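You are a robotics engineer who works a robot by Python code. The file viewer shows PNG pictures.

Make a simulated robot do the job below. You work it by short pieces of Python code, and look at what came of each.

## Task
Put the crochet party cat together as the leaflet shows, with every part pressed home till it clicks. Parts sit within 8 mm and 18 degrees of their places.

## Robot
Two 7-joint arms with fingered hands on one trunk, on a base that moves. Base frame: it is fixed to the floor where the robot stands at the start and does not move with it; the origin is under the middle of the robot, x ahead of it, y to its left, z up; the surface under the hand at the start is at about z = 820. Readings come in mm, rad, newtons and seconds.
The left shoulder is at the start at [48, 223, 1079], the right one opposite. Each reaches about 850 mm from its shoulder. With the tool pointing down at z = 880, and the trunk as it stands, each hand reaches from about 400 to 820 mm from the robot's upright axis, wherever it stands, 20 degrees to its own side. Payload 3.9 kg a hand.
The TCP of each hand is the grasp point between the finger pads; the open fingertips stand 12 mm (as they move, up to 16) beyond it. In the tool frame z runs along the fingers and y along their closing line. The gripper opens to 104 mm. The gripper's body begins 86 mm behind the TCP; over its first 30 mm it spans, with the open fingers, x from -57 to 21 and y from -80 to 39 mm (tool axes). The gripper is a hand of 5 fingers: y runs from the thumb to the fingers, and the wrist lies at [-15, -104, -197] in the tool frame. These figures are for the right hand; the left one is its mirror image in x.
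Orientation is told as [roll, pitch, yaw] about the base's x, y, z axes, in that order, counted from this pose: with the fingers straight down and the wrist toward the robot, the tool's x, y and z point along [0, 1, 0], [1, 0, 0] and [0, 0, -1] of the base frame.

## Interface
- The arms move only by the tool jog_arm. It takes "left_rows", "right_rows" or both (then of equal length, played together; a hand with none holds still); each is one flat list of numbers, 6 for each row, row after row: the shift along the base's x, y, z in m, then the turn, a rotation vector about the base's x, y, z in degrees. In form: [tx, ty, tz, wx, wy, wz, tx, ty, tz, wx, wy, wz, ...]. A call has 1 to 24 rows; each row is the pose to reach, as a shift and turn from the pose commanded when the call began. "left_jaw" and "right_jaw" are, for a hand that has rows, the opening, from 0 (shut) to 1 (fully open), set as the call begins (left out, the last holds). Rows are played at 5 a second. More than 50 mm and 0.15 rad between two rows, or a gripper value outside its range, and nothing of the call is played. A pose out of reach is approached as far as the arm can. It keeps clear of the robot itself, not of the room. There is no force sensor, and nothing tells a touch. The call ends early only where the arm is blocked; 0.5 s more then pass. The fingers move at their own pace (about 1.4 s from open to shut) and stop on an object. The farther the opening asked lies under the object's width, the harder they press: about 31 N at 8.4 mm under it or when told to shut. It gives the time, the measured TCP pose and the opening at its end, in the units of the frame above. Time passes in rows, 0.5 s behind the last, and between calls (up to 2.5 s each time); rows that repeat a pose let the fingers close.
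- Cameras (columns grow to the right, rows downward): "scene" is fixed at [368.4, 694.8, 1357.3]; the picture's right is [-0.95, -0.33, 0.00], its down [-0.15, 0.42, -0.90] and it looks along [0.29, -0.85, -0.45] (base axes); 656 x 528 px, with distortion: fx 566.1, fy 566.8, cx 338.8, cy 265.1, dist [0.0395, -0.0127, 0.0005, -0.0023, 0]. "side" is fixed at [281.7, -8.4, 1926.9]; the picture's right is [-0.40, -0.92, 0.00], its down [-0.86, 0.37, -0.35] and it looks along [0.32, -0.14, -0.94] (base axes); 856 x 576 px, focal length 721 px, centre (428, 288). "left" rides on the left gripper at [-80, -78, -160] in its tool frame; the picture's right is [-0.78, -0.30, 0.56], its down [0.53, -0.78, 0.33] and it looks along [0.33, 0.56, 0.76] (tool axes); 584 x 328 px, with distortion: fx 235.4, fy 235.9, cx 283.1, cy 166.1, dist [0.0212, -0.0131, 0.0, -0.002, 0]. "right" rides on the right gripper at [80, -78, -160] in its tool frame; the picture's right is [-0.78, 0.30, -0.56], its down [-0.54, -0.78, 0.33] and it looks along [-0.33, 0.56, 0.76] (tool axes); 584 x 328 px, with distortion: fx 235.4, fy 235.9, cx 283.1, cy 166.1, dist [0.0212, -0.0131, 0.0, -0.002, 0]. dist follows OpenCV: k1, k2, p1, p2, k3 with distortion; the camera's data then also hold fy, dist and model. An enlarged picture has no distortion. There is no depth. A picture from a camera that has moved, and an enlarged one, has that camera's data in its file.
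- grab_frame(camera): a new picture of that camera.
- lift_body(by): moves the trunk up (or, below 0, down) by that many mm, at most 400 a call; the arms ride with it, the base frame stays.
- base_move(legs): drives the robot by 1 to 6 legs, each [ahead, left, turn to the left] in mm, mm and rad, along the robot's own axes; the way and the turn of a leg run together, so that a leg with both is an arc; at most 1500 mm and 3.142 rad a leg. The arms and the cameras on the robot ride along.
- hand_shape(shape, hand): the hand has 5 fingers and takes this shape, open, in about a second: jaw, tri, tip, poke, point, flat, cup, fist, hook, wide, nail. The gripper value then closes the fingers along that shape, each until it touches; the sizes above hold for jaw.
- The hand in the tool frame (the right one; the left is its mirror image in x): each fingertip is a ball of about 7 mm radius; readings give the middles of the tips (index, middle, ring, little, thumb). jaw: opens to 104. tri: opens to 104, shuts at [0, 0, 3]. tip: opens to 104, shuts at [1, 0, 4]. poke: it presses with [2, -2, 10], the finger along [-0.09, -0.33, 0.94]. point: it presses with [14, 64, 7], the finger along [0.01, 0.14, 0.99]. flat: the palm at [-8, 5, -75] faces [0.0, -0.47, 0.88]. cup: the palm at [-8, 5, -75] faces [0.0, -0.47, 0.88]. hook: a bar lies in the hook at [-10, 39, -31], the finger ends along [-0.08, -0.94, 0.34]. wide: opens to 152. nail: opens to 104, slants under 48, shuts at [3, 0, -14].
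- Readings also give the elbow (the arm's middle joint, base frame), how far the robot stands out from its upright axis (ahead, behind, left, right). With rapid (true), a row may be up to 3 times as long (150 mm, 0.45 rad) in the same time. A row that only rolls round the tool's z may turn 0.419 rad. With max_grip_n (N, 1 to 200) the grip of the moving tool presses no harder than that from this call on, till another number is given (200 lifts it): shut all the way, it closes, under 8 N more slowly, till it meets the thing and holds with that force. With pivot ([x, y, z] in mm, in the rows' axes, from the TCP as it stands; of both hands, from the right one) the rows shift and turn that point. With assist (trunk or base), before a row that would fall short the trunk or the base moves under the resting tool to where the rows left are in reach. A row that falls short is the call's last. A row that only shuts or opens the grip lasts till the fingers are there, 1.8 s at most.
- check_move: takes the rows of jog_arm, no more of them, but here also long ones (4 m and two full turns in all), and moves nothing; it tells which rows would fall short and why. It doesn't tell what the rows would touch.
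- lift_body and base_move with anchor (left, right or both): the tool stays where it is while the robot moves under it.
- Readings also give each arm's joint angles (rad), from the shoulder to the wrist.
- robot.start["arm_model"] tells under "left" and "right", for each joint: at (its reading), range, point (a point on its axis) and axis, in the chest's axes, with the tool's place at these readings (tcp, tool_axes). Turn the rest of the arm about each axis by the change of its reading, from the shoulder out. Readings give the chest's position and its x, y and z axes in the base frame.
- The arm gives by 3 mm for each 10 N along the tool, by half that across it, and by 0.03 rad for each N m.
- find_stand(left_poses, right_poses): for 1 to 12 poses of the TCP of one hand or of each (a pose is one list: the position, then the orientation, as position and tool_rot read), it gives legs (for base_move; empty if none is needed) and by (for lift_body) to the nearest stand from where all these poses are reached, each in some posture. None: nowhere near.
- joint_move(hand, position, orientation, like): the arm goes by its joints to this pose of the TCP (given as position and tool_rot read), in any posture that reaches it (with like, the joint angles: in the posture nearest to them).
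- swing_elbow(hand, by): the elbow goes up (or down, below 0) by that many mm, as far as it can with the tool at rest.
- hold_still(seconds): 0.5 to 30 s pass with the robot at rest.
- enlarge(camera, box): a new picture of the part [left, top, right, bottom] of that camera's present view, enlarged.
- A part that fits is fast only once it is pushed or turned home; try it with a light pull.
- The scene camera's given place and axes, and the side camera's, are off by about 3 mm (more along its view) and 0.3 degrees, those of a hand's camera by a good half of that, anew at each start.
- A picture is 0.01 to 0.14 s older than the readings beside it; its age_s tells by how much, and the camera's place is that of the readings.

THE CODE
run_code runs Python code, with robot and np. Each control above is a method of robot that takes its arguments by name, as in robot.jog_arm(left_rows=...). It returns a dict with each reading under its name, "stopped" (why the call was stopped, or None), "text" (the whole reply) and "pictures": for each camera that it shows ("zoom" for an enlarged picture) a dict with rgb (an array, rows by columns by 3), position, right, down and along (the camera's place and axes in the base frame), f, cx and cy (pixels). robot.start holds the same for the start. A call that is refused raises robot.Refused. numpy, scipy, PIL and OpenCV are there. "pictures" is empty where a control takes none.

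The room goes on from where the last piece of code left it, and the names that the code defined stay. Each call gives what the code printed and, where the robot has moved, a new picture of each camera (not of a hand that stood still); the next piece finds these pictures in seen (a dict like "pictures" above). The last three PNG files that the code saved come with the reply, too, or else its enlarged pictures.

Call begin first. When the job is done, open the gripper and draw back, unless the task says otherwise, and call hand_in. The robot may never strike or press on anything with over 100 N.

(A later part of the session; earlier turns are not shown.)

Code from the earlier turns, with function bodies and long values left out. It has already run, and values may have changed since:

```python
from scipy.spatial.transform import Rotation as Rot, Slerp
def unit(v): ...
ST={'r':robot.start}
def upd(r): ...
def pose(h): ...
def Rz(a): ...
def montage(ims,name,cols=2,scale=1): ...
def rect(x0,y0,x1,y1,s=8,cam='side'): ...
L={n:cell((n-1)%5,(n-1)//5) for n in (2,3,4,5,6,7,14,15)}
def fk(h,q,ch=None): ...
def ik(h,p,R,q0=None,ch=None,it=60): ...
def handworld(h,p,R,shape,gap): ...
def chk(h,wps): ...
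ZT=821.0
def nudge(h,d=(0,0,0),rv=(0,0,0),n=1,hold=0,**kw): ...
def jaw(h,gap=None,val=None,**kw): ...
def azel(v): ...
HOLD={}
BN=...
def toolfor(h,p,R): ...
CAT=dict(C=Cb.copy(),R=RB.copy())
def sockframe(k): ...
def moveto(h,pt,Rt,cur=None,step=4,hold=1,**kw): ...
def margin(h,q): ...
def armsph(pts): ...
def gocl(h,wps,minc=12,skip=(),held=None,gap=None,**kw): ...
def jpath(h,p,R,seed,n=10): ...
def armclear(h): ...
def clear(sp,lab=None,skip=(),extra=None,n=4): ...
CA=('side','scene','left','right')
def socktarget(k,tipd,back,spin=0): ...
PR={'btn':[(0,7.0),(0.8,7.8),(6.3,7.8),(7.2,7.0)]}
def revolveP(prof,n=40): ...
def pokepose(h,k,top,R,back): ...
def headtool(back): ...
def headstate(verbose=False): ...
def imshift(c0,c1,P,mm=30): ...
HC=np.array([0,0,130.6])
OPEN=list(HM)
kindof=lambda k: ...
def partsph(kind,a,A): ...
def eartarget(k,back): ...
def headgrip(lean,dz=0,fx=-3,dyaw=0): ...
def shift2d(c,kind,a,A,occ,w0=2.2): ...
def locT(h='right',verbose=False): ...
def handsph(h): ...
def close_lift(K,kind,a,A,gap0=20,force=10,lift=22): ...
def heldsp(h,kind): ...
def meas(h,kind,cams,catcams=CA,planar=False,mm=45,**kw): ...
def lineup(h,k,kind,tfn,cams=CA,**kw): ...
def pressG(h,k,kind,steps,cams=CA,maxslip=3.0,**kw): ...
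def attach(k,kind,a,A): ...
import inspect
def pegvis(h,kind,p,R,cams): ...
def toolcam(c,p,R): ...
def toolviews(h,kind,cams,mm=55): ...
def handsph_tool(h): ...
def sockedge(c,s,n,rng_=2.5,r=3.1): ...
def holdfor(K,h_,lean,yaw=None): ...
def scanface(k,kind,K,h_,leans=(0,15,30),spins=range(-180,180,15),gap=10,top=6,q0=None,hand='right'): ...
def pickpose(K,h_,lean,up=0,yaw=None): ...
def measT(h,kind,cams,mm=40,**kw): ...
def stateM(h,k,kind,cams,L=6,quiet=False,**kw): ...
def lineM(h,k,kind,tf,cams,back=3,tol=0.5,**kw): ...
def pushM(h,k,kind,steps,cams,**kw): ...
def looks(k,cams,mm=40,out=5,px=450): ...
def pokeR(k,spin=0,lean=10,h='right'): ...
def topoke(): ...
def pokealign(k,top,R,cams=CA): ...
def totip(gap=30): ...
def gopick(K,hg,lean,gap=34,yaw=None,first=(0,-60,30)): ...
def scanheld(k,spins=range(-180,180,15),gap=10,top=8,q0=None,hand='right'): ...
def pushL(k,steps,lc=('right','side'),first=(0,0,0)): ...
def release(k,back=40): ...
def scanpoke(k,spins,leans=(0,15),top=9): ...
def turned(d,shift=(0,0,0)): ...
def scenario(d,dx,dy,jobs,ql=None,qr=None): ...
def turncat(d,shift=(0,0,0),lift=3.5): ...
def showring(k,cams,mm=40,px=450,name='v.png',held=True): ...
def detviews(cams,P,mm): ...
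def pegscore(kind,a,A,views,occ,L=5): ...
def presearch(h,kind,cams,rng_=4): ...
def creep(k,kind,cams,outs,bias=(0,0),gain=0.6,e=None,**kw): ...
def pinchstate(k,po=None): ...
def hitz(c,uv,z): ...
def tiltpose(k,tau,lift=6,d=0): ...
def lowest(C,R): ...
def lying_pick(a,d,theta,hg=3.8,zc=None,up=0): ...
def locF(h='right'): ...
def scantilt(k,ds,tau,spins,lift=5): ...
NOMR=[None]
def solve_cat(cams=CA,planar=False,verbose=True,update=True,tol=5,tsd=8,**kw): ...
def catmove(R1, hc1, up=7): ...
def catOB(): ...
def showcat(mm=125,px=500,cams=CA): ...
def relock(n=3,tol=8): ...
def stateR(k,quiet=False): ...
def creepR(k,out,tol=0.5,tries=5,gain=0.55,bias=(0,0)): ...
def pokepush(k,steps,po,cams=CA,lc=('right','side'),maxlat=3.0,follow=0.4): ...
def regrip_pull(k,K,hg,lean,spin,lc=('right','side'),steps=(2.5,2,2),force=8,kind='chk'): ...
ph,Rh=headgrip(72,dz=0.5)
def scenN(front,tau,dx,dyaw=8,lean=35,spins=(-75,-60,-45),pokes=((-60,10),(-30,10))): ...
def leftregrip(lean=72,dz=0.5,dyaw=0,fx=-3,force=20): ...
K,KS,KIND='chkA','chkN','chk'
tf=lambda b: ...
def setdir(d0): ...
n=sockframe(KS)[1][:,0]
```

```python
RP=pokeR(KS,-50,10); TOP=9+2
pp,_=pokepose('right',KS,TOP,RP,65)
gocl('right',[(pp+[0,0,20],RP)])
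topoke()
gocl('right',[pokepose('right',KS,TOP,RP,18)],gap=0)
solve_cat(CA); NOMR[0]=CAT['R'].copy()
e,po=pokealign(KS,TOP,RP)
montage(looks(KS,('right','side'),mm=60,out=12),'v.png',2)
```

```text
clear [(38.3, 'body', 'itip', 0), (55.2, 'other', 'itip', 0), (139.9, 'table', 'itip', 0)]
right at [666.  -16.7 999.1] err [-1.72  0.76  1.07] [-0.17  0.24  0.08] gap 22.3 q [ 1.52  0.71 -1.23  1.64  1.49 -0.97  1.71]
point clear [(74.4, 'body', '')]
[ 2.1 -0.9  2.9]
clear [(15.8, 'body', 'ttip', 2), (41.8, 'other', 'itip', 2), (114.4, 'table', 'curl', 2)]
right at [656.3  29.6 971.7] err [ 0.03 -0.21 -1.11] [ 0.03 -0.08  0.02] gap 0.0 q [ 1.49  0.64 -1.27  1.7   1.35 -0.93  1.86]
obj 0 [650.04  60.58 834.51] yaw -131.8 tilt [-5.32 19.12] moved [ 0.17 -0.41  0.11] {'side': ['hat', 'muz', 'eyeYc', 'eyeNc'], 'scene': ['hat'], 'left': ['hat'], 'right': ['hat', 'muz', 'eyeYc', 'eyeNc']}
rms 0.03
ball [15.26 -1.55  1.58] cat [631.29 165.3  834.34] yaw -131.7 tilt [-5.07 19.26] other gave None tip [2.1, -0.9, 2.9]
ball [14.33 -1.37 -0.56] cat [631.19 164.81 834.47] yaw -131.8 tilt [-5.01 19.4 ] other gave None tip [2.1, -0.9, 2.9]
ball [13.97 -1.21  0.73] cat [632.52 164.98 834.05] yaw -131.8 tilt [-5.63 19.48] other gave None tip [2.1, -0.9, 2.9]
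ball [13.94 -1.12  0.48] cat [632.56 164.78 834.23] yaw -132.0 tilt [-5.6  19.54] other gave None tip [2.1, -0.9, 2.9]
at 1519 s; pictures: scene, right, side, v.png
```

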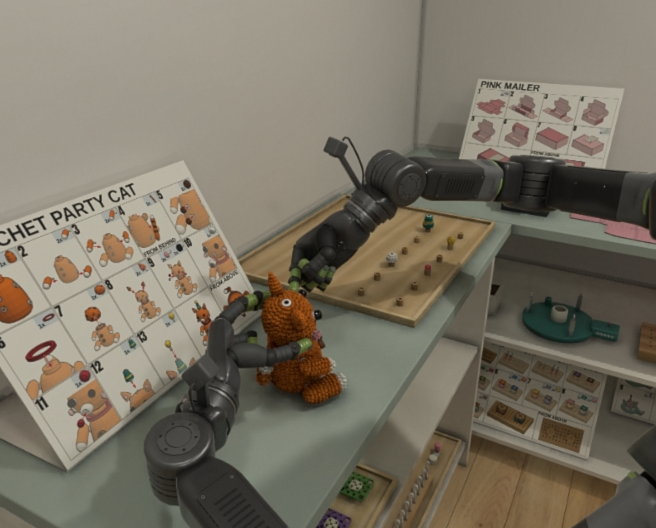

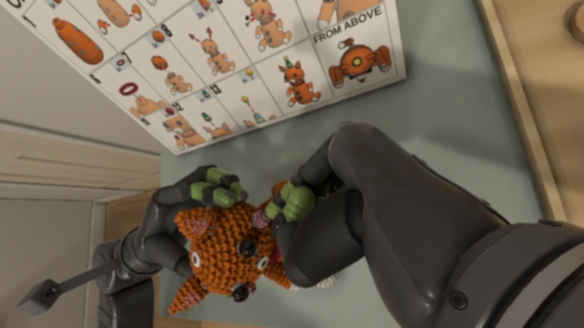

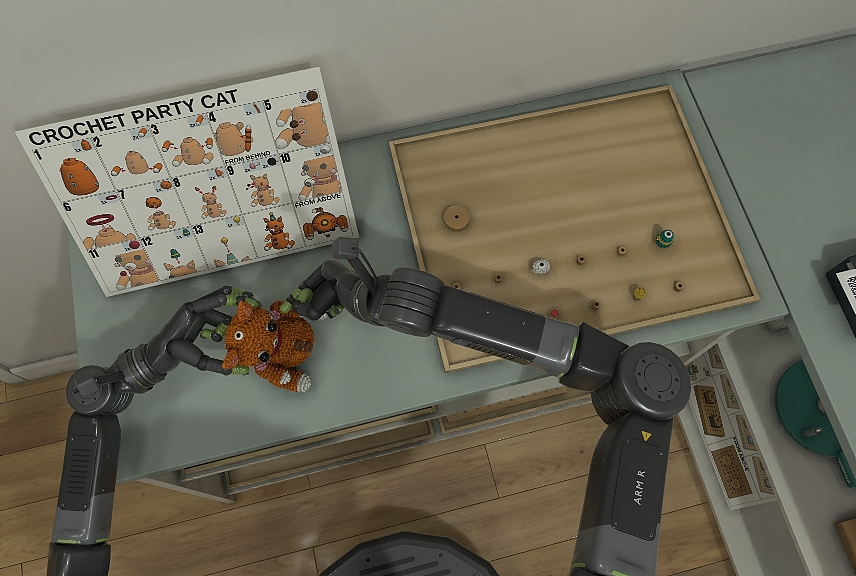

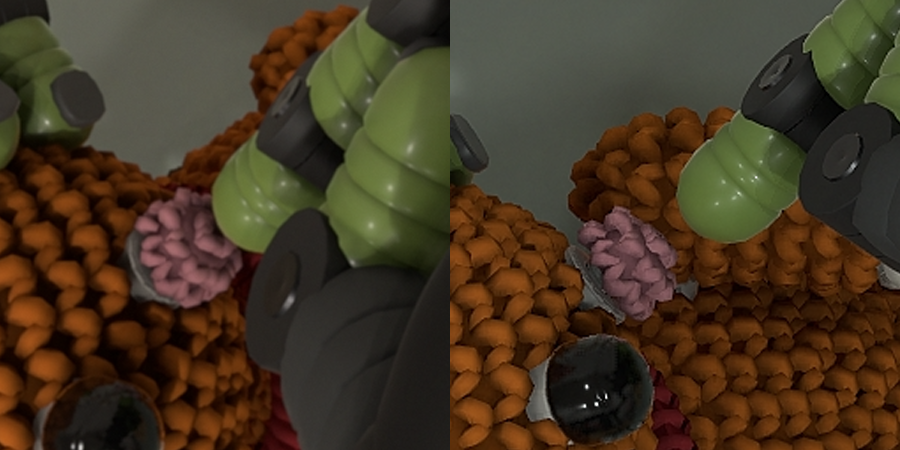

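```python
nudge('right',sockframe(KS)[1]@np.array([-2,0.8,0]),n=1,hold=2)
tot=pokepush(KS,[3.5,3,3,3,2.5],po,maxlat=3.5)
```

```text
3.5 ball [9.34 0.73 0.69] cat [629.68 165.52 834.2 ] yaw -131.5 tilt [-4.57 19.12] other gave [-0.08  0.05 -0.01] tip [2.1, -0.9, 2.9]
  6.5 ball [ 7.33 -0.19  0.69] cat [631.85 166.15 833.95] yaw -131.8 tilt [-5.55 19.32] other gave [ 1.25 -0.3  -0.64] tip [2.7, -1.0, 2.7]
  9.5 ball [ 7.71  1.85 -0.53] cat [631.77 169.67 832.65] yaw -130.9 tilt [-5.62 18.43] other gave [ 0.11  0.58 -0.68] tip [2.2, 1.3, 2.9]
 12.5 ball [6.8  1.35 0.18] cat [631.25 172.79 832.73] yaw -130.6 tilt [-5.7  17.76] other gave [-0.27  0.92 -0.5 ] tip [2.2, 1.3, 2.9]
 15.0 ball [ 5.39  2.51 -1.87] cat [634.78 170.91 833.04] yaw -132.0 tilt [-6.87 18.72] other gave [-0.61  1.11 -0.84] tip [1.5, 2.2, 4.8]
at 1526 s; pictures: scene, right, left, side, v.png
```

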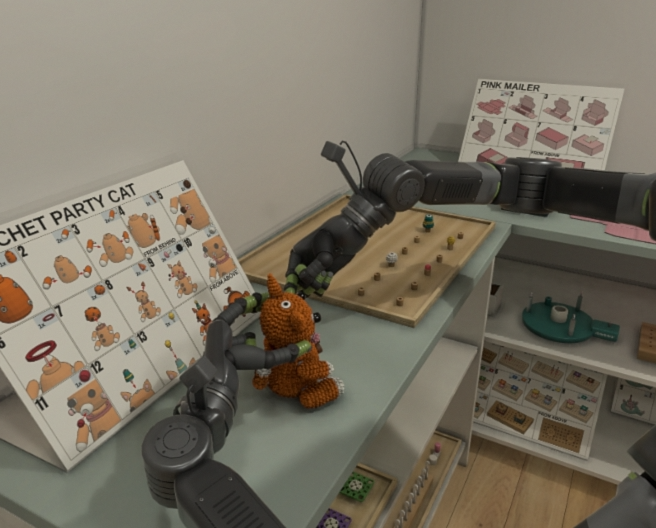

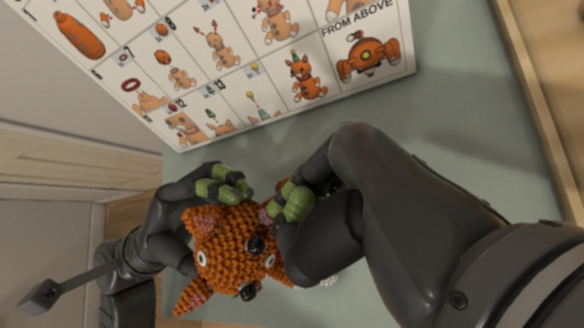

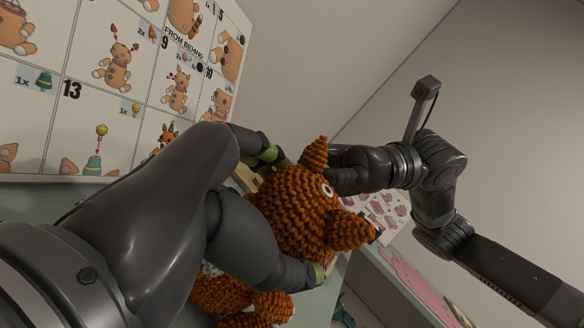

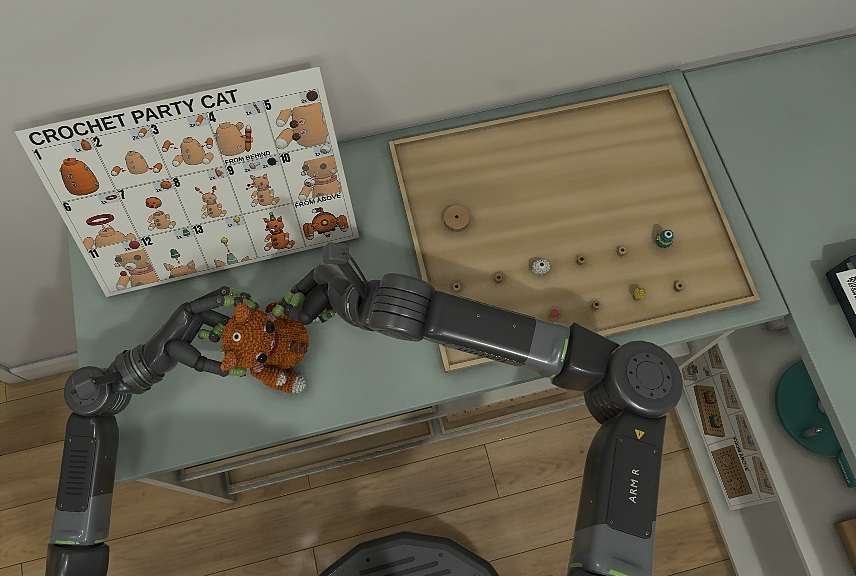

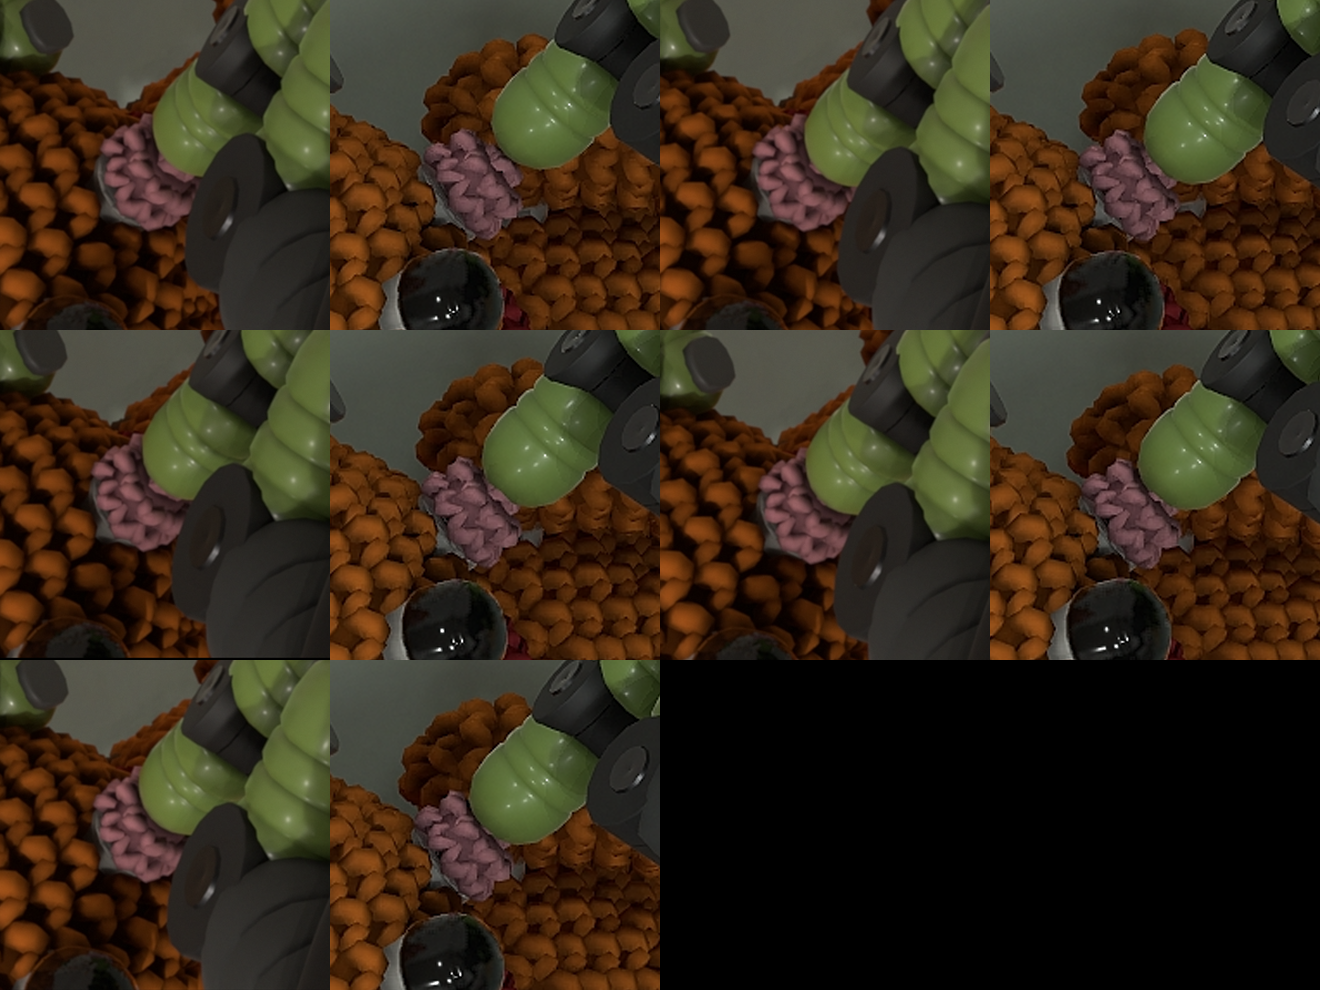

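```python
n=sockframe(KS)[1][:,0]
nudge('right',n*15,n=6); nudge('right',n*45+[0,0,15],n=4,hold=1)
CAT['C']=CAT['C']+n*3; relock(2); catOB(); print(azel(CAT['R']@BN[KS]))
totip(24)
n=regrip_pull(KS,K,4.5,40,-35,steps=(2,1.5,1.5))
```

```text
obj 0 [650.8   62.41 833.42] yaw -131.9 tilt [-5.74 18.57] moved [-3.79 -0.31 -0.22] {'side': ['hat', 'muz', 'eyeYc', 'eyeNc'], 'scene': ['hat'], 'left': ['hat'], 'right': ['hat', 'muz', 'eyeYc', 'eyeNc']}
rms 0.06
obj 0 [650.29  62.63 833.26] yaw -131.8 tilt [-5.56 18.49] moved [-0.51  0.21 -0.16] {'side': ['hat', 'muz', 'eyeYc', 'eyeNc'], 'scene': ['hat'], 'left': ['hat'], 'right': ['hat', 'muz', 'eyeYc', 'eyeNc']}
rms 0.04
[-80.3  11. ]
open clear [(51.1, 'body', 'ttip')]
right gap 23.5 [[-0.3, 19.0, 4.0], [-9.6, -3.8, -46.9], [-25.3, -7.0, -54.9], [-36.8, -8.0, -62.1], [-0.2, -20.3, 2.5]]
clear [(14.6, 'body', 'itip', 7), (26.7, 'other', 'itip', 7), (131.8, 'table', 'itip', 7)]
servo right err(tool) [ 0.79 -0.   -0.29]
servo right err(tool) [-0.22  0.55  0.93]
right gap 12.5 [[1.3, 12.3, 3.7], [-7.3, -4.0, -50.7], [-24.8, -7.1, -59.0], [-35.9, -8.4, -65.5], [-0.5, -14.4, 2.2]]
right gap 10.3 [[0.7, 11.1, 3.5], [-7.8, -3.1, -56.1], [-25.7, -5.2, -63.4], [-36.9, -6.0, -67.5], [0.3, -12.9, 1.7]]
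hand 0.8 head 0.2 left hand 0.1 gap 10.2
hand 2.5 head 1.3 left hand 1.6 gap 10.2
hand 4.5 head 2.2 left hand 1.6 gap 10.3
at 1542 s; pictures: scene, right, left, side, v.png
```

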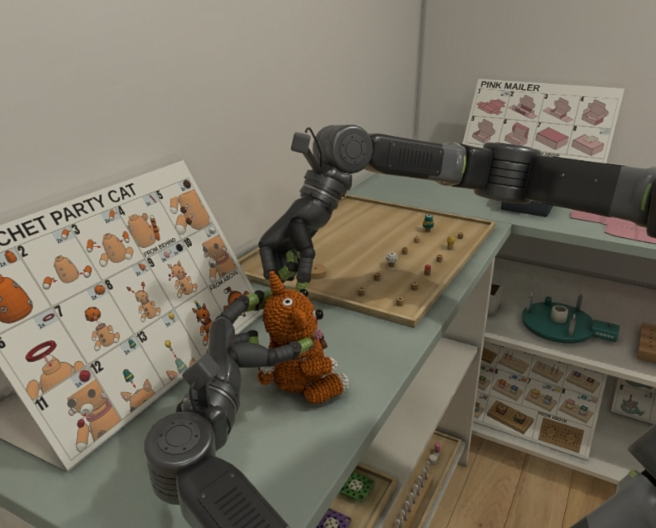

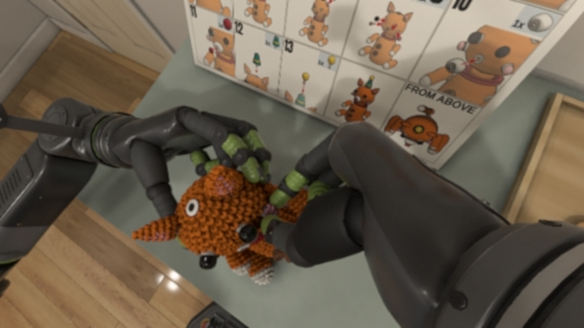

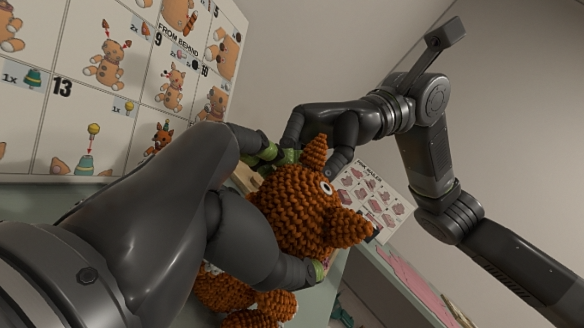

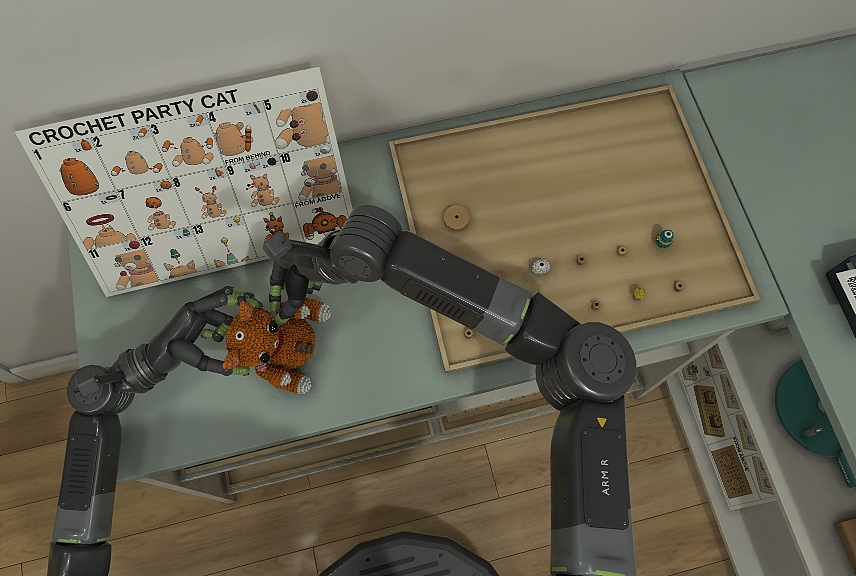

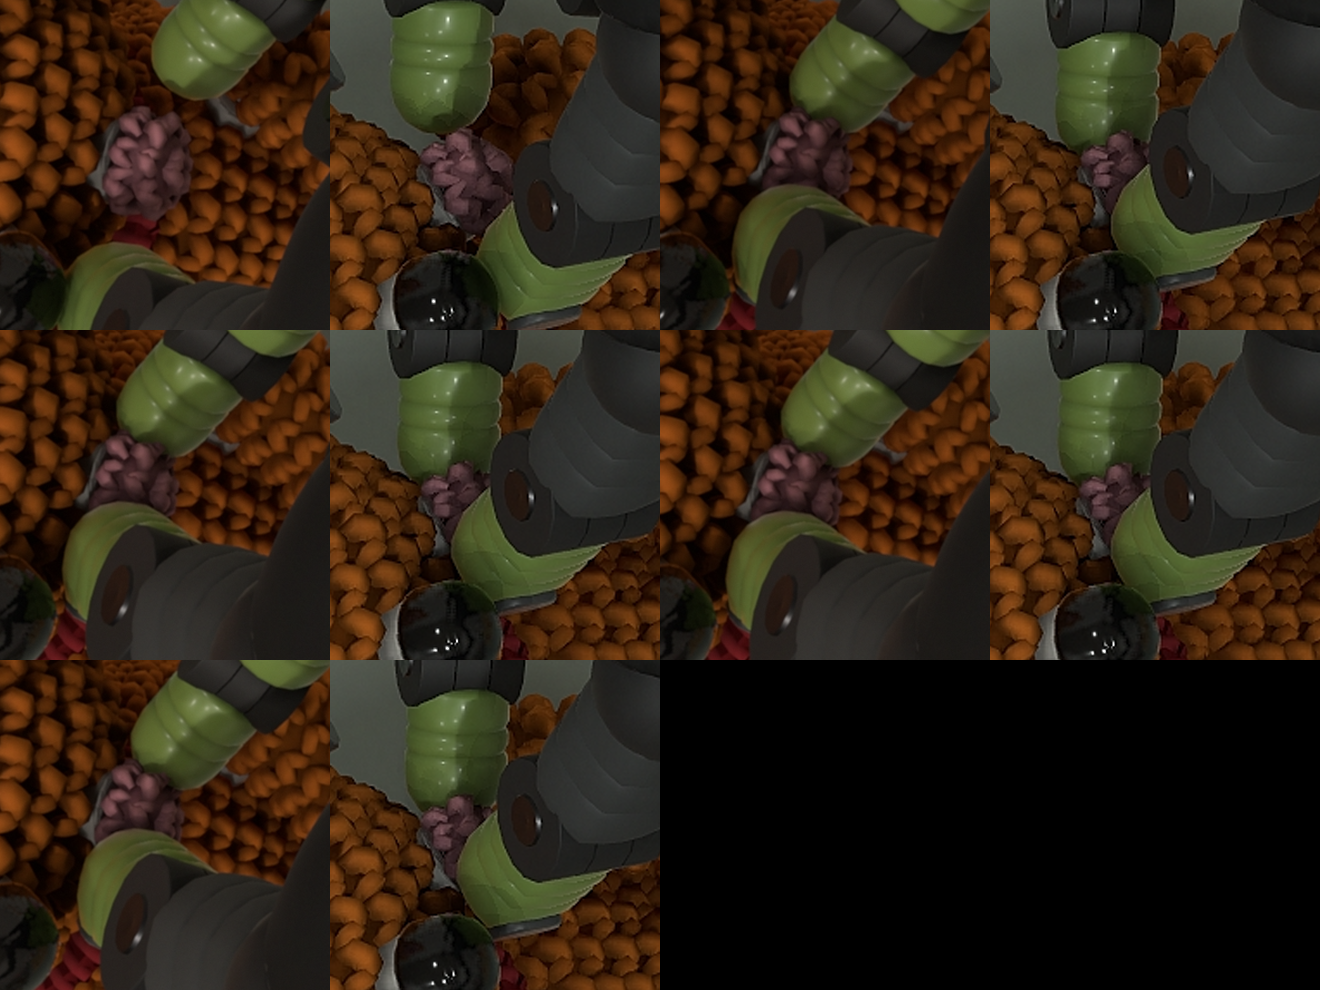

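```python
nudge('right',-n*2.5,n=2); jaw('right',gap=20,max_grip_n=8); nudge('right',n*12,n=4); nudge('right',n*30,n=3)
p0,Ra=pose('right'); gocl('right',[(p0+np.array([-20,-70,40.]),Ra)])
relock(2); attach(KS,'chk',*socktarget(KS,9.3,-9)); print(lowest(CAT['C'],CAT['R']))
R1=Rz(-85); catmove(R1,np.array([637,104,ZT+HC[2]+0.2]),up=8); relock(2); print(lowest(CAT['C'],CAT['R'])); NOMR[0]=None; solve_cat(CA); catOB()
print(PR['muz'],PR['nose'],PR['hat'],PR['pom']); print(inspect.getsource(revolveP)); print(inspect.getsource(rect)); print(L if not hasattr(L,'shape') else L.shape)
```

```text
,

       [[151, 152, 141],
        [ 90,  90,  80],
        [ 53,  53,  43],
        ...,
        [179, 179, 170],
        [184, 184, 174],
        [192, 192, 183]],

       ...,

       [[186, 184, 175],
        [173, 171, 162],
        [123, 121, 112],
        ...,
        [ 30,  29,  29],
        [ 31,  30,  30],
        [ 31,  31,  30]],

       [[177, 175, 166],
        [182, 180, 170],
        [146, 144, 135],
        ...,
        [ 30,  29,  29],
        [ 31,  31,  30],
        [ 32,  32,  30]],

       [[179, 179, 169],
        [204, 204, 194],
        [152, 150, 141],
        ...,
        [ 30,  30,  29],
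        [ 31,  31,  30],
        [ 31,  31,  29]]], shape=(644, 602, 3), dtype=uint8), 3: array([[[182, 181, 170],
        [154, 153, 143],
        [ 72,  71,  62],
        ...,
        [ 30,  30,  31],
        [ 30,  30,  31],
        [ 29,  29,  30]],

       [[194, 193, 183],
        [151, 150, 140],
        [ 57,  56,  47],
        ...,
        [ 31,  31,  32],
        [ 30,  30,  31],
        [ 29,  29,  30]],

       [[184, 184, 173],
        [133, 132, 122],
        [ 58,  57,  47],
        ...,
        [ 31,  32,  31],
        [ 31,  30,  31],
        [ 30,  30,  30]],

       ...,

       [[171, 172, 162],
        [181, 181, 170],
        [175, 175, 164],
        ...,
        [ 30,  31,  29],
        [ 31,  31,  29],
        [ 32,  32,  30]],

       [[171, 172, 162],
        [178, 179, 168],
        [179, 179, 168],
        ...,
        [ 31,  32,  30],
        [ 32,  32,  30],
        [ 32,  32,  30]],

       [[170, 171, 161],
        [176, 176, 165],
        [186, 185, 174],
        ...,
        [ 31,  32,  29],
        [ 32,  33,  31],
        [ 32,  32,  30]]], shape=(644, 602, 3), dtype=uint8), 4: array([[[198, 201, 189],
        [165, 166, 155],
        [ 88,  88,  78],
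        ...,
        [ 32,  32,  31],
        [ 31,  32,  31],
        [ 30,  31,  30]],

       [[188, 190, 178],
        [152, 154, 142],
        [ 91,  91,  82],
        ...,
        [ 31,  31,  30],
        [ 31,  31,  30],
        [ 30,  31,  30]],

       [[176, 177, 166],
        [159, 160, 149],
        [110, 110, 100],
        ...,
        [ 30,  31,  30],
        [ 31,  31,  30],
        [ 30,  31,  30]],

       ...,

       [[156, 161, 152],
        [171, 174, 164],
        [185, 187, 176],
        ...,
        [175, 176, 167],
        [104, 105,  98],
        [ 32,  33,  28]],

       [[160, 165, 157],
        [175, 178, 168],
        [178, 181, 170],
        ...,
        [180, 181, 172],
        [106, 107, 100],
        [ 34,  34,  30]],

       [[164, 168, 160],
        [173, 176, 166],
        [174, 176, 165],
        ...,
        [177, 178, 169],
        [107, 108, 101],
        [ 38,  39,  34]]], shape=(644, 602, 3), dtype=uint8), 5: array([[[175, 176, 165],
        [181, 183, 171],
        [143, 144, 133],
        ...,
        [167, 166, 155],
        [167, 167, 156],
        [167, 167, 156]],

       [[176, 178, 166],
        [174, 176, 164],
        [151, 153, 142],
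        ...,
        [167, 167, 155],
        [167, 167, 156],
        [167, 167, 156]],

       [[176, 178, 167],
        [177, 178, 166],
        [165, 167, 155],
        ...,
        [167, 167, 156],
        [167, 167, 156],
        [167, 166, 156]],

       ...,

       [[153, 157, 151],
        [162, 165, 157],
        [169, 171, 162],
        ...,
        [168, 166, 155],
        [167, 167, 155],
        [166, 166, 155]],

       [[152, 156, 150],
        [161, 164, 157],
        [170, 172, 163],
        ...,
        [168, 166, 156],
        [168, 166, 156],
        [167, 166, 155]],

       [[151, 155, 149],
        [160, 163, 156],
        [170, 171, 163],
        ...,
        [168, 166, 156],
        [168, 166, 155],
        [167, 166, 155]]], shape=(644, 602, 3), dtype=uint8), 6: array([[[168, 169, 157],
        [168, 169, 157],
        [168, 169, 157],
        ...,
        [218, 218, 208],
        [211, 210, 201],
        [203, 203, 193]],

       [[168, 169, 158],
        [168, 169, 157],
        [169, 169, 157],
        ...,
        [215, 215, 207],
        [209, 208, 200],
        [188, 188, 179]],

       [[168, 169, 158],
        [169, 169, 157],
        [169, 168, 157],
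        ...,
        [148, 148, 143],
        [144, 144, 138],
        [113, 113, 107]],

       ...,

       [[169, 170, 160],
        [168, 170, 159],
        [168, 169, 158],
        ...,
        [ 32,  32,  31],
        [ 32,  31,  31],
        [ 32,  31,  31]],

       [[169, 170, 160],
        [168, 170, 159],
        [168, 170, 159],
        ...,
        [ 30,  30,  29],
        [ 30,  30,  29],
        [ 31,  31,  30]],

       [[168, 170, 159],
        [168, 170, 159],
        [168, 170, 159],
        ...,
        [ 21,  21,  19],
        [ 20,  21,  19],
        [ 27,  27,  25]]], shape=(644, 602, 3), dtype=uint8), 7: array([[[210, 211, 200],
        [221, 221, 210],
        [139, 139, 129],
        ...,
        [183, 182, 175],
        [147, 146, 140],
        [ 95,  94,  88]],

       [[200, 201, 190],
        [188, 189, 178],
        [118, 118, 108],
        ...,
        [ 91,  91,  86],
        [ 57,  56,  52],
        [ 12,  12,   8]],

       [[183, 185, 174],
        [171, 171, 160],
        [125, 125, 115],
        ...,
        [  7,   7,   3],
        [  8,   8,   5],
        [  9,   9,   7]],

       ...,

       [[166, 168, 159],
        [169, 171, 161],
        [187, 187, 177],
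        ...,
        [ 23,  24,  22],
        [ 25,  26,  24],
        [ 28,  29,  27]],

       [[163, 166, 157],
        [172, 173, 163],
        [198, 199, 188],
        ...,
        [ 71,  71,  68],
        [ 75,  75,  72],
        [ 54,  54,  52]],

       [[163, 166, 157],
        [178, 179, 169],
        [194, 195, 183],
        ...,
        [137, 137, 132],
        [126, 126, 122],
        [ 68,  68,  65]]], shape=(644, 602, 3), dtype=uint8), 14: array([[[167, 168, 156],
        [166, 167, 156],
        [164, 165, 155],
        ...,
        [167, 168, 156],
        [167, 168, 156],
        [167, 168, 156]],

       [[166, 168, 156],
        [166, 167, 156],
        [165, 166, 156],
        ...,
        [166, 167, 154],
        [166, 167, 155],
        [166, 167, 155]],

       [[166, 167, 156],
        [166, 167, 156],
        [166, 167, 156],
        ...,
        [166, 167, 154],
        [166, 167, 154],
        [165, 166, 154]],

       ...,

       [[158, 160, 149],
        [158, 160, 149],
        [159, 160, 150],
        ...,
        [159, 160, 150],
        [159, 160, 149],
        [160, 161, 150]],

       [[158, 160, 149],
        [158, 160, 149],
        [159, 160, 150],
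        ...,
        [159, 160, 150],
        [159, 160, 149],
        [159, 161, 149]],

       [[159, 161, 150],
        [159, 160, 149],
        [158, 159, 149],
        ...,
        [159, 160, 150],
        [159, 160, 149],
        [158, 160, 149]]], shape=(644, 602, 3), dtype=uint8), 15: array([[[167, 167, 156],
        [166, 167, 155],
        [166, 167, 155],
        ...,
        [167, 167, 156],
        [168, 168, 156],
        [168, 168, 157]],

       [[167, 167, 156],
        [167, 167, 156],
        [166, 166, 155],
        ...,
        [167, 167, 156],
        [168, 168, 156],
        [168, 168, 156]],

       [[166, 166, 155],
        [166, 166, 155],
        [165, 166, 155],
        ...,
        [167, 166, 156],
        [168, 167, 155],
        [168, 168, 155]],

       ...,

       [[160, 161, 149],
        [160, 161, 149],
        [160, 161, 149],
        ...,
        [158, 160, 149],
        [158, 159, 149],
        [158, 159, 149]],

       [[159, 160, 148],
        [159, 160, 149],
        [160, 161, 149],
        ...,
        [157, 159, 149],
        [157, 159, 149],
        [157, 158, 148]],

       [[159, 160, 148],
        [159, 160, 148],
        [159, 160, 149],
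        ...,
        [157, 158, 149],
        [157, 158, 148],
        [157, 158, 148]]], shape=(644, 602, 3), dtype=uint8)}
at 1557 s; pictures: scene, right, left, side, 6104_zoom.png, 6105_zoom.png, 6106_zoom.png
```

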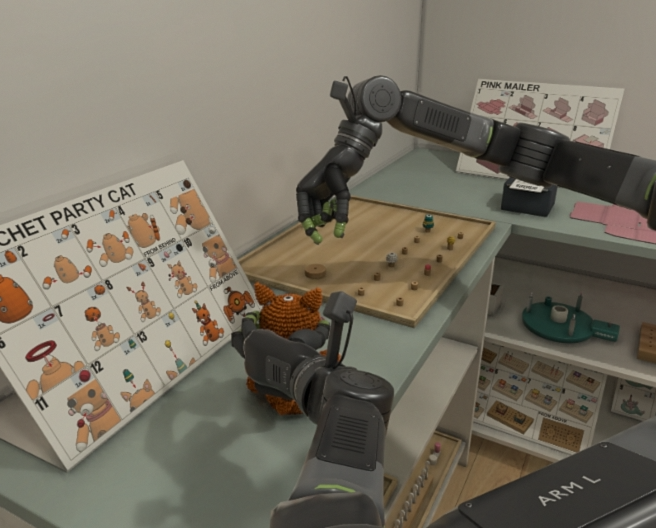

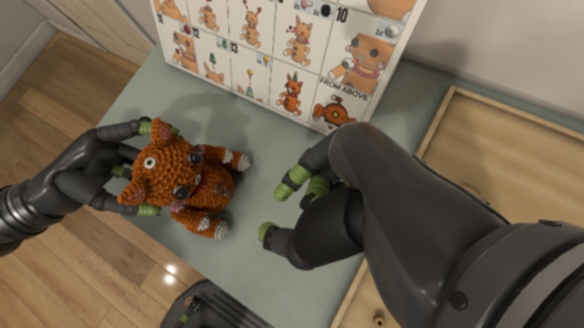

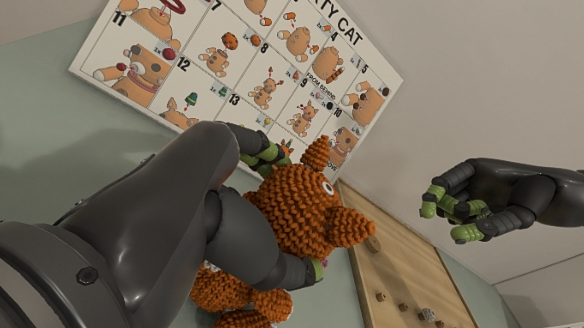

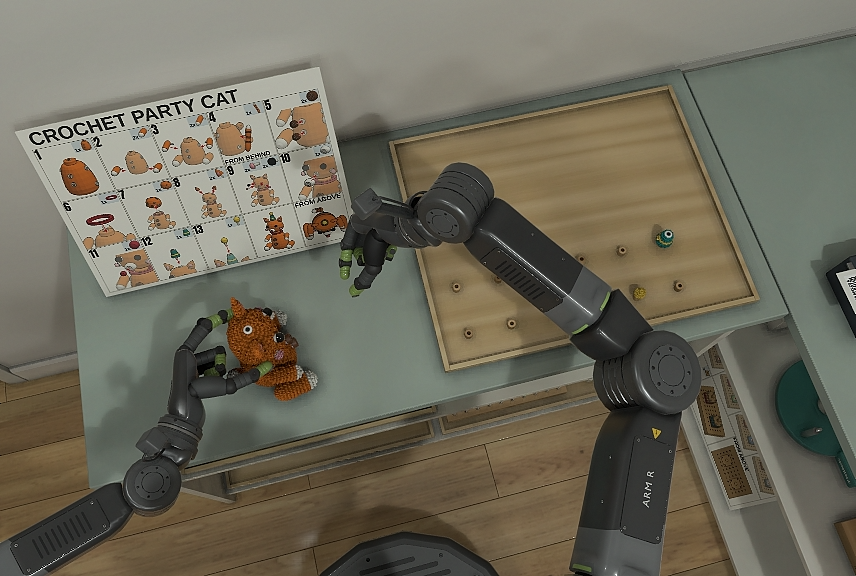

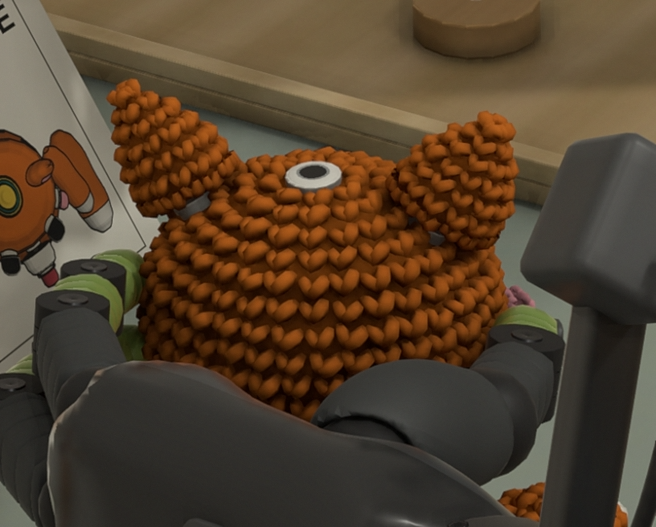

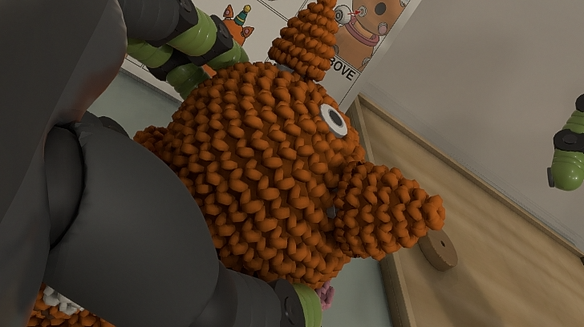

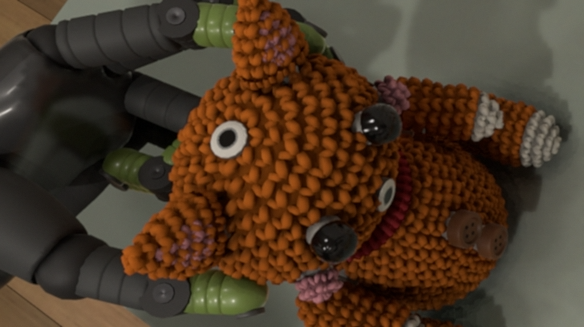

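```python
print(list(L.keys())); print(armclear('left'),np.array(ST['r']['left_joint angles']),margin('left',np.array(ST['r']['left_joint angles'])),ST['r']['left_elbow'] if 'left_elbow' in ST['r'] else [k for k in ST['r'] if 'elb' in k])
print(CAT['C'],azel(CAT['R'][:,0]),np.degrees(CAT['R'][:2,2]))
print(PR['muz'],PR['nose'],PR['hat'],PR['pom'])
montage([L[k] for k in L if k>=10],'v.png',3,scale=0.8)
```

```text
[2, 3, 4, 5, 6, 7, 14, 15]
(123.6, 'table', '') [ 1.66  0.98 -1.95  2.13  2.77  0.65  0.19] 0.09733999999999998 [406.2, 556.0, 1083.2]
[633.46 104.09 821.96] [-85.2  -0.6] [ 1.65 -0.45]
[(-15.4, 6.7), (-13.5, 10.3, 8.3), (-10, 13.3, 11), (-5, 14.8, 12), (-1, 13.5, 11), (1.5, 9, 8)] [(-8, 4), (-7, 5.3), (-4, 6.25), (-1, 6), (0, 5)] [(-28.2, 6.5), (-24, 8.5), (-14, 11), (-3, 13.5), (0, 12.5)] [(-18.2, 1), (-16.2, 5.5), (-12.2, 8.5), (-8.2, 9), (-3.2, 7.5), (-0.19999999999999996, 4)]
at 1557 s; pictures: v.png
```

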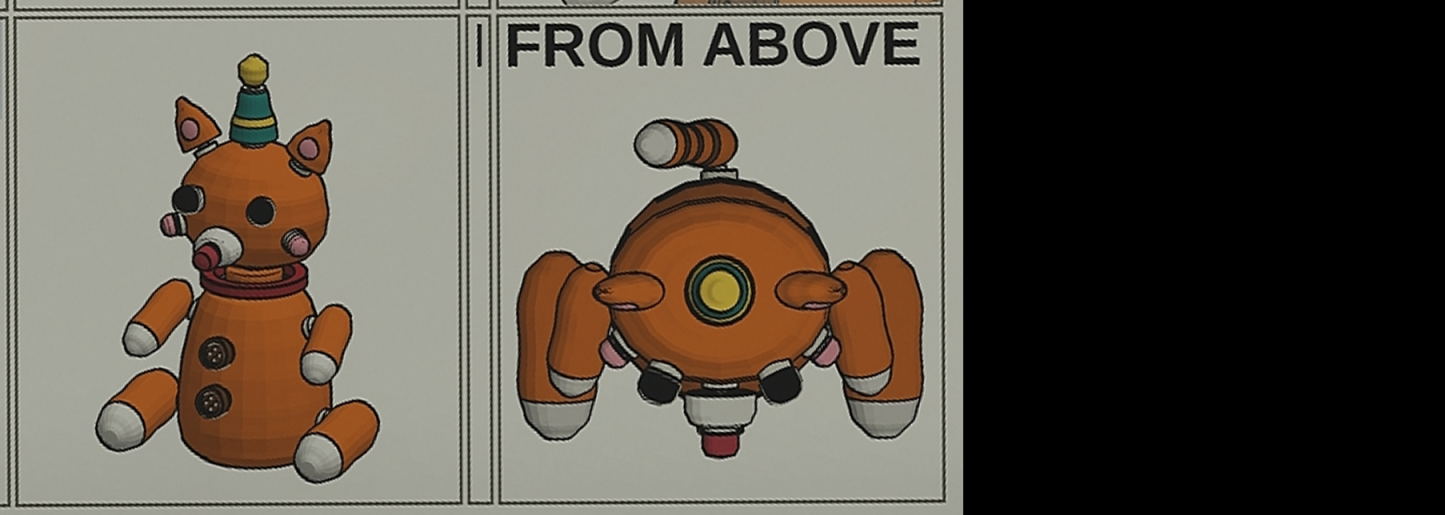

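```python
jaw('left',gap=80,max_grip_n=10); jaw('left',gap=98)
solve_cat(CA); catOB()
pl,Rl=pose('left'); gocl('left',[(pl-Rl[:,2]*75+[0,0,15],Rl)],minc=2,skip=())
ph,Rh=headgrip(60,dz=0.5); gocl('left',[(ph-Rh[:,2]*75,Rh)],minc=5)
for by in (-60,-60):
    upd(robot.swing_elbow(hand='left',by=by)); q=np.array(ST['r']['left_joint angles']); print(q,margin('left',q),ST['r']['left_elbow'],armclear('left'))
    if margin('left',q)>0.5: break
```

```text
left gap 82.0 [[-8.0, 48.5, 5.3], [10.2, 45.9, 5.2], [24.8, -4.7, -64.8], [36.4, -5.9, -69.6], [0.7, -49.0, 2.2]]
left gap 98.7 [[-8.8, 55.3, 3.7], [8.7, 55.8, 3.8], [24.8, -6.9, -55.6], [35.5, -8.4, -62.3], [-0.2, -56.8, 2.8]]
obj 0 [633.86 105.22 820.96] yaw -81.2 tilt [-0.33 -0.3 ] moved [-3.35  2.15 -0.95] {'side': ['hat'], 'scene': ['hat'], 'left': ['hat'], 'right': ['hat', 'eyeYc']}
rms 0.11
clear [(10.0, 'body', 'ttip', 0), (96.5, 'table', 'curl', 0), (127.7, 'scenecam', 'arm', 3)]
left at [617.8 182.7 980.9] err [2.41 0.55 2.47] [0. 0. 0.] gap 98.8 q [ 1.74  1.25 -1.96  2.23  2.79  0.46  0.14]
clear [(52.4, 'body', 'mtip', 2), (62.4, 'scenecam', 'arm', 2), (126.0, 'table', 'curl', 0)]
Traceback (most recent call last):
  File "code286", line 4, in <module>
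    ph,Rh=headgrip(60,dz=0.5); gocl('left',[(ph-Rh[:,2]*75,Rh)],minc=5)
                               ~~~~^^^^^^^^^^^^^^^^^^^^^^^^^^^^^^^^^^^^
  File "code52", line 18, in gocl
    return gosafe(h,wps,**kw)
  File "code25", line 26, in gosafe
    if not t.startswith('every row'): raise Short(t)
                                      ^^^^^^^^^^^^^^
Short: left hand would fall short: row 1 (row 1: joint 3, 5 at its end (1 is at the shoulder); short by 6.0 mm and 0.122 rad; another posture of the arm reaches the last pose; with assist the robot looks for a place from which the rows are in reach)
at 1560 s; pictures: scene, left, side, 6111_zoom.png, 6112_zoom.png, 6113_zoom.png
```

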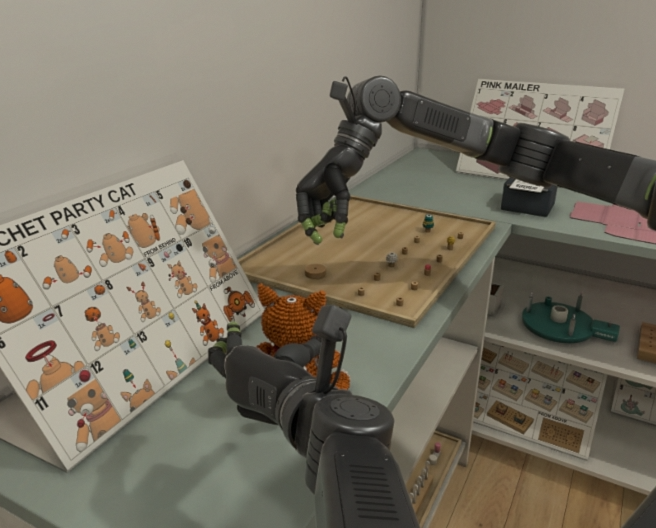

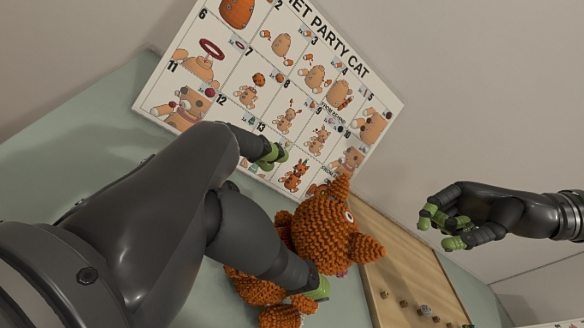

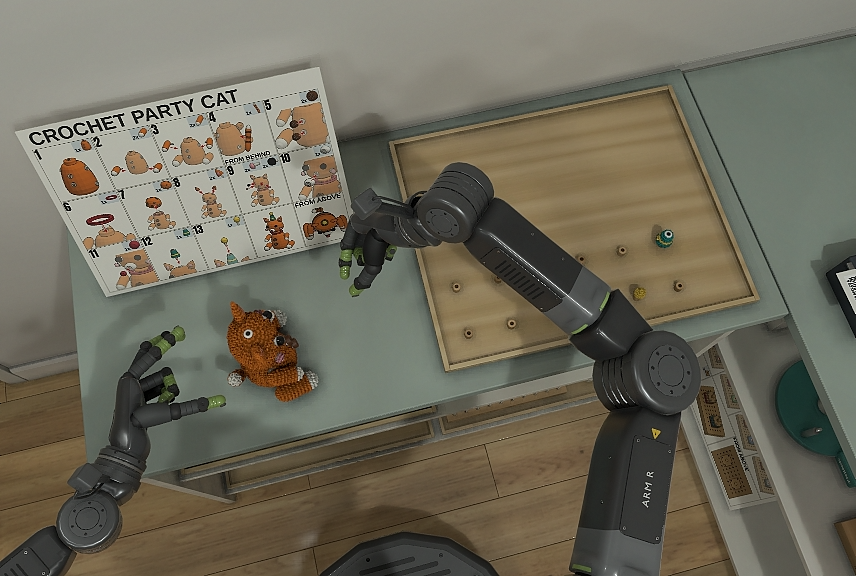

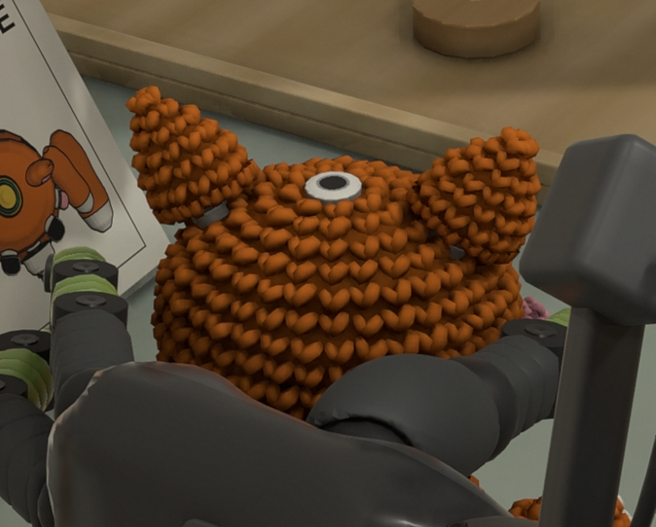

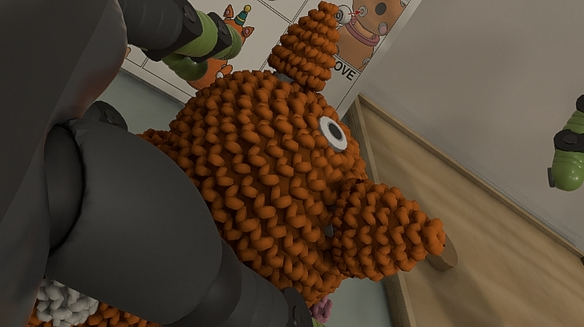

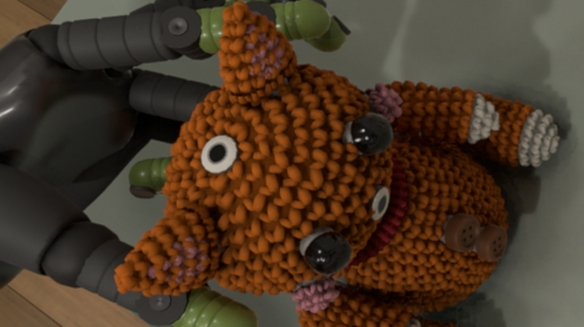

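```python
relock(2); NOMR[0]=None; solve_cat(CA); catOB()
ph,Rh=headgrip(60,dz=0.5); pt=ph-Rh[:,2]*95+[0,0,10]
q1,e,ea,pts=ik('left',pt,Rh,np.array([1.0,0.9,-1.0,2.0,0.8,-0.7,1.7]),it=30); print(q1,e,ea,margin('left',q1))
q0=np.array(ST['r']['left_joint angles'])
for t in np.linspace(0,1,9):
    p,R,pts=fk('left',q0+(q1-q0)*t); s,l=handworld('left',p,R,'tri',98); print(round(t,2),p.round(),R[:,2].round(2),clear(s,l,n=2),clear(armsph(pts),n=1))
```

```text
obj 0 [633.12 103.9  820.98] yaw -84.8 tilt [-0.09  0.14] moved [-0.74 -1.32  0.02] {'side': ['hat', 'eyeYc', 'eyeNc'], 'scene': ['hat'], 'left': ['hat'], 'right': ['hat', 'muz', 'eyeYc', 'eyeNc']}
rms 0.07
obj 0 [632.94 103.92 821.02] yaw -84.5 tilt [-0.01  0.15] moved [-0.18  0.02  0.04] {'side': ['hat', 'eyeYc', 'eyeNc'], 'scene': ['hat'], 'left': ['hat'], 'right': ['hat', 'muz', 'eyeYc', 'eyeNc']}
rms 0.06
obj 0 [632.85 104.12 821.01] yaw -84.5 tilt [0.02 0.07] moved [-0.07 -0.13 -0.01] {'side': ['hat', 'eyeYc', 'eyeNc'], 'scene': ['hat'], 'left': ['hat'], 'right': ['hat', 'muz', 'eyeYc', 'eyeNc']}
rms 0.05
[ 1.06  1.18 -0.84  2.16  1.07 -0.71  1.65] 0.001243464262565539 0.00018163665081514144 0.3567491523022439
Traceback (most recent call last):
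  File "code287", line 6, in <module>
    p,R,pts=fk('left',q0+(q1-q0)*t); s,l=handworld('left',p,R,'tri',98); print(round(t,2),p.round(),R[:,2].round(2),clear(s,l,n=2),clear(armsph(pts),n=1))
    ^^^^^^^
ValueError: too many values to unpack (expected 3)
at 1560 s; pictures: 6127_zoom.png, 6128_zoom.png, 6129_zoom.png
```

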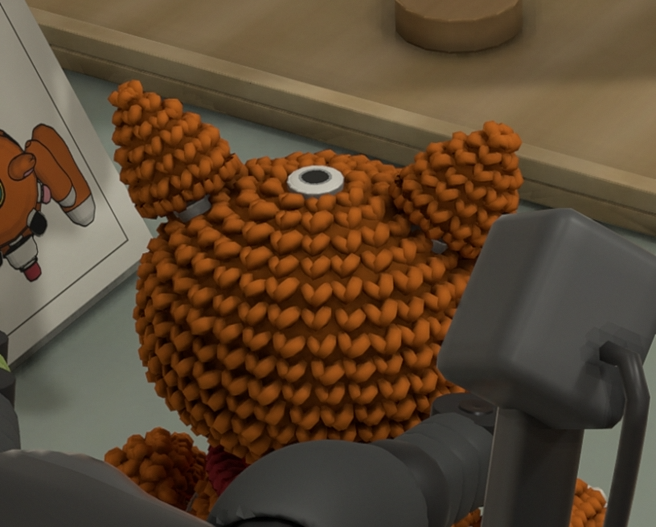

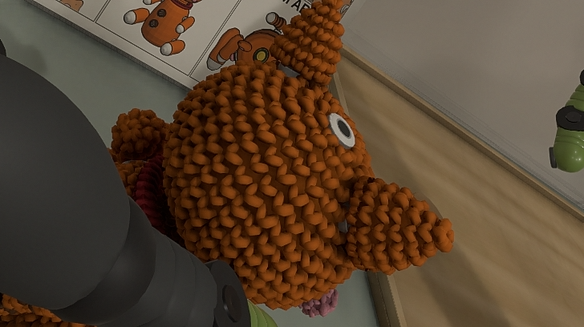

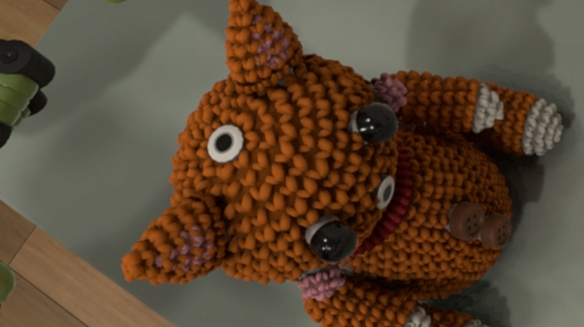

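```python
for t in np.linspace(0,1,9):
    p,R,pts=fk('left',q0+(q1-q0)*t)[:3]; s,l=handworld('left',p,R,'tri',98); print(round(t,2),p.round(),R[:,2].round(2),clear(s,l,n=2),clear(armsph(pts),n=1))
wps=jpath('left',pt,Rh,q1,n=10); print(chk('left',wps))
```

```text
0.0 [616. 184. 983.] [ 0.21 -0.96 -0.21] [(56.0, 'body', 'ttip'), (119.3, 'table', 'curl')] [(155.0, 'scenecam', '')]
0.12 [ 593.  155. 1014.] [ 0.06 -0.99 -0.13] [(34.5, 'body', 'mtip'), (147.0, 'table', 'curl')] [(162.6, 'scenecam', '')]
0.25 [ 568.  136. 1032.] [-0.09 -0.99 -0.11] [(34.4, 'body', 'mtip'), (164.4, 'table', 'curl')] [(170.7, 'scenecam', '')]
0.38 [ 549.  125. 1038.] [-0.2  -0.97 -0.14] [(24.3, 'body', 'mtip'), (171.9, 'table', 'curl')] [(179.2, 'scenecam', '')]
0.5 [ 539.  122. 1035.] [-0.26 -0.94 -0.21] [(16.6, 'body', 'mtip'), (171.5, 'table', 'curl')] [(187.9, 'scenecam', '')]
0.62 [ 543.  126. 1026.] [-0.26 -0.92 -0.29] [(8.7, 'body', 'mtip'), (166.8, 'table', 'curl')] [(197.0, 'scenecam', '')]
0.75 [ 559.  138. 1016.] [-0.2  -0.9  -0.38] [(16.6, 'body', 'mtip'), (161.8, 'table', 'curl')] [(206.1, 'scenecam', '')]
0.88 [ 588.  160. 1010.] [-0.09 -0.89 -0.45] [(28.9, 'body', 'mtip'), (160.1, 'table', 'curl')] [(215.4, 'scenecam', '')]
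1.0 [ 624.  192. 1011.] [ 0.08 -0.86 -0.5 ] [(73.1, 'body', 'itip'), (164.4, 'table', 'curl')] [(224.6, 'scenecam', '')]
every row is in reach
at 1560 s; pictures: scene, side
```

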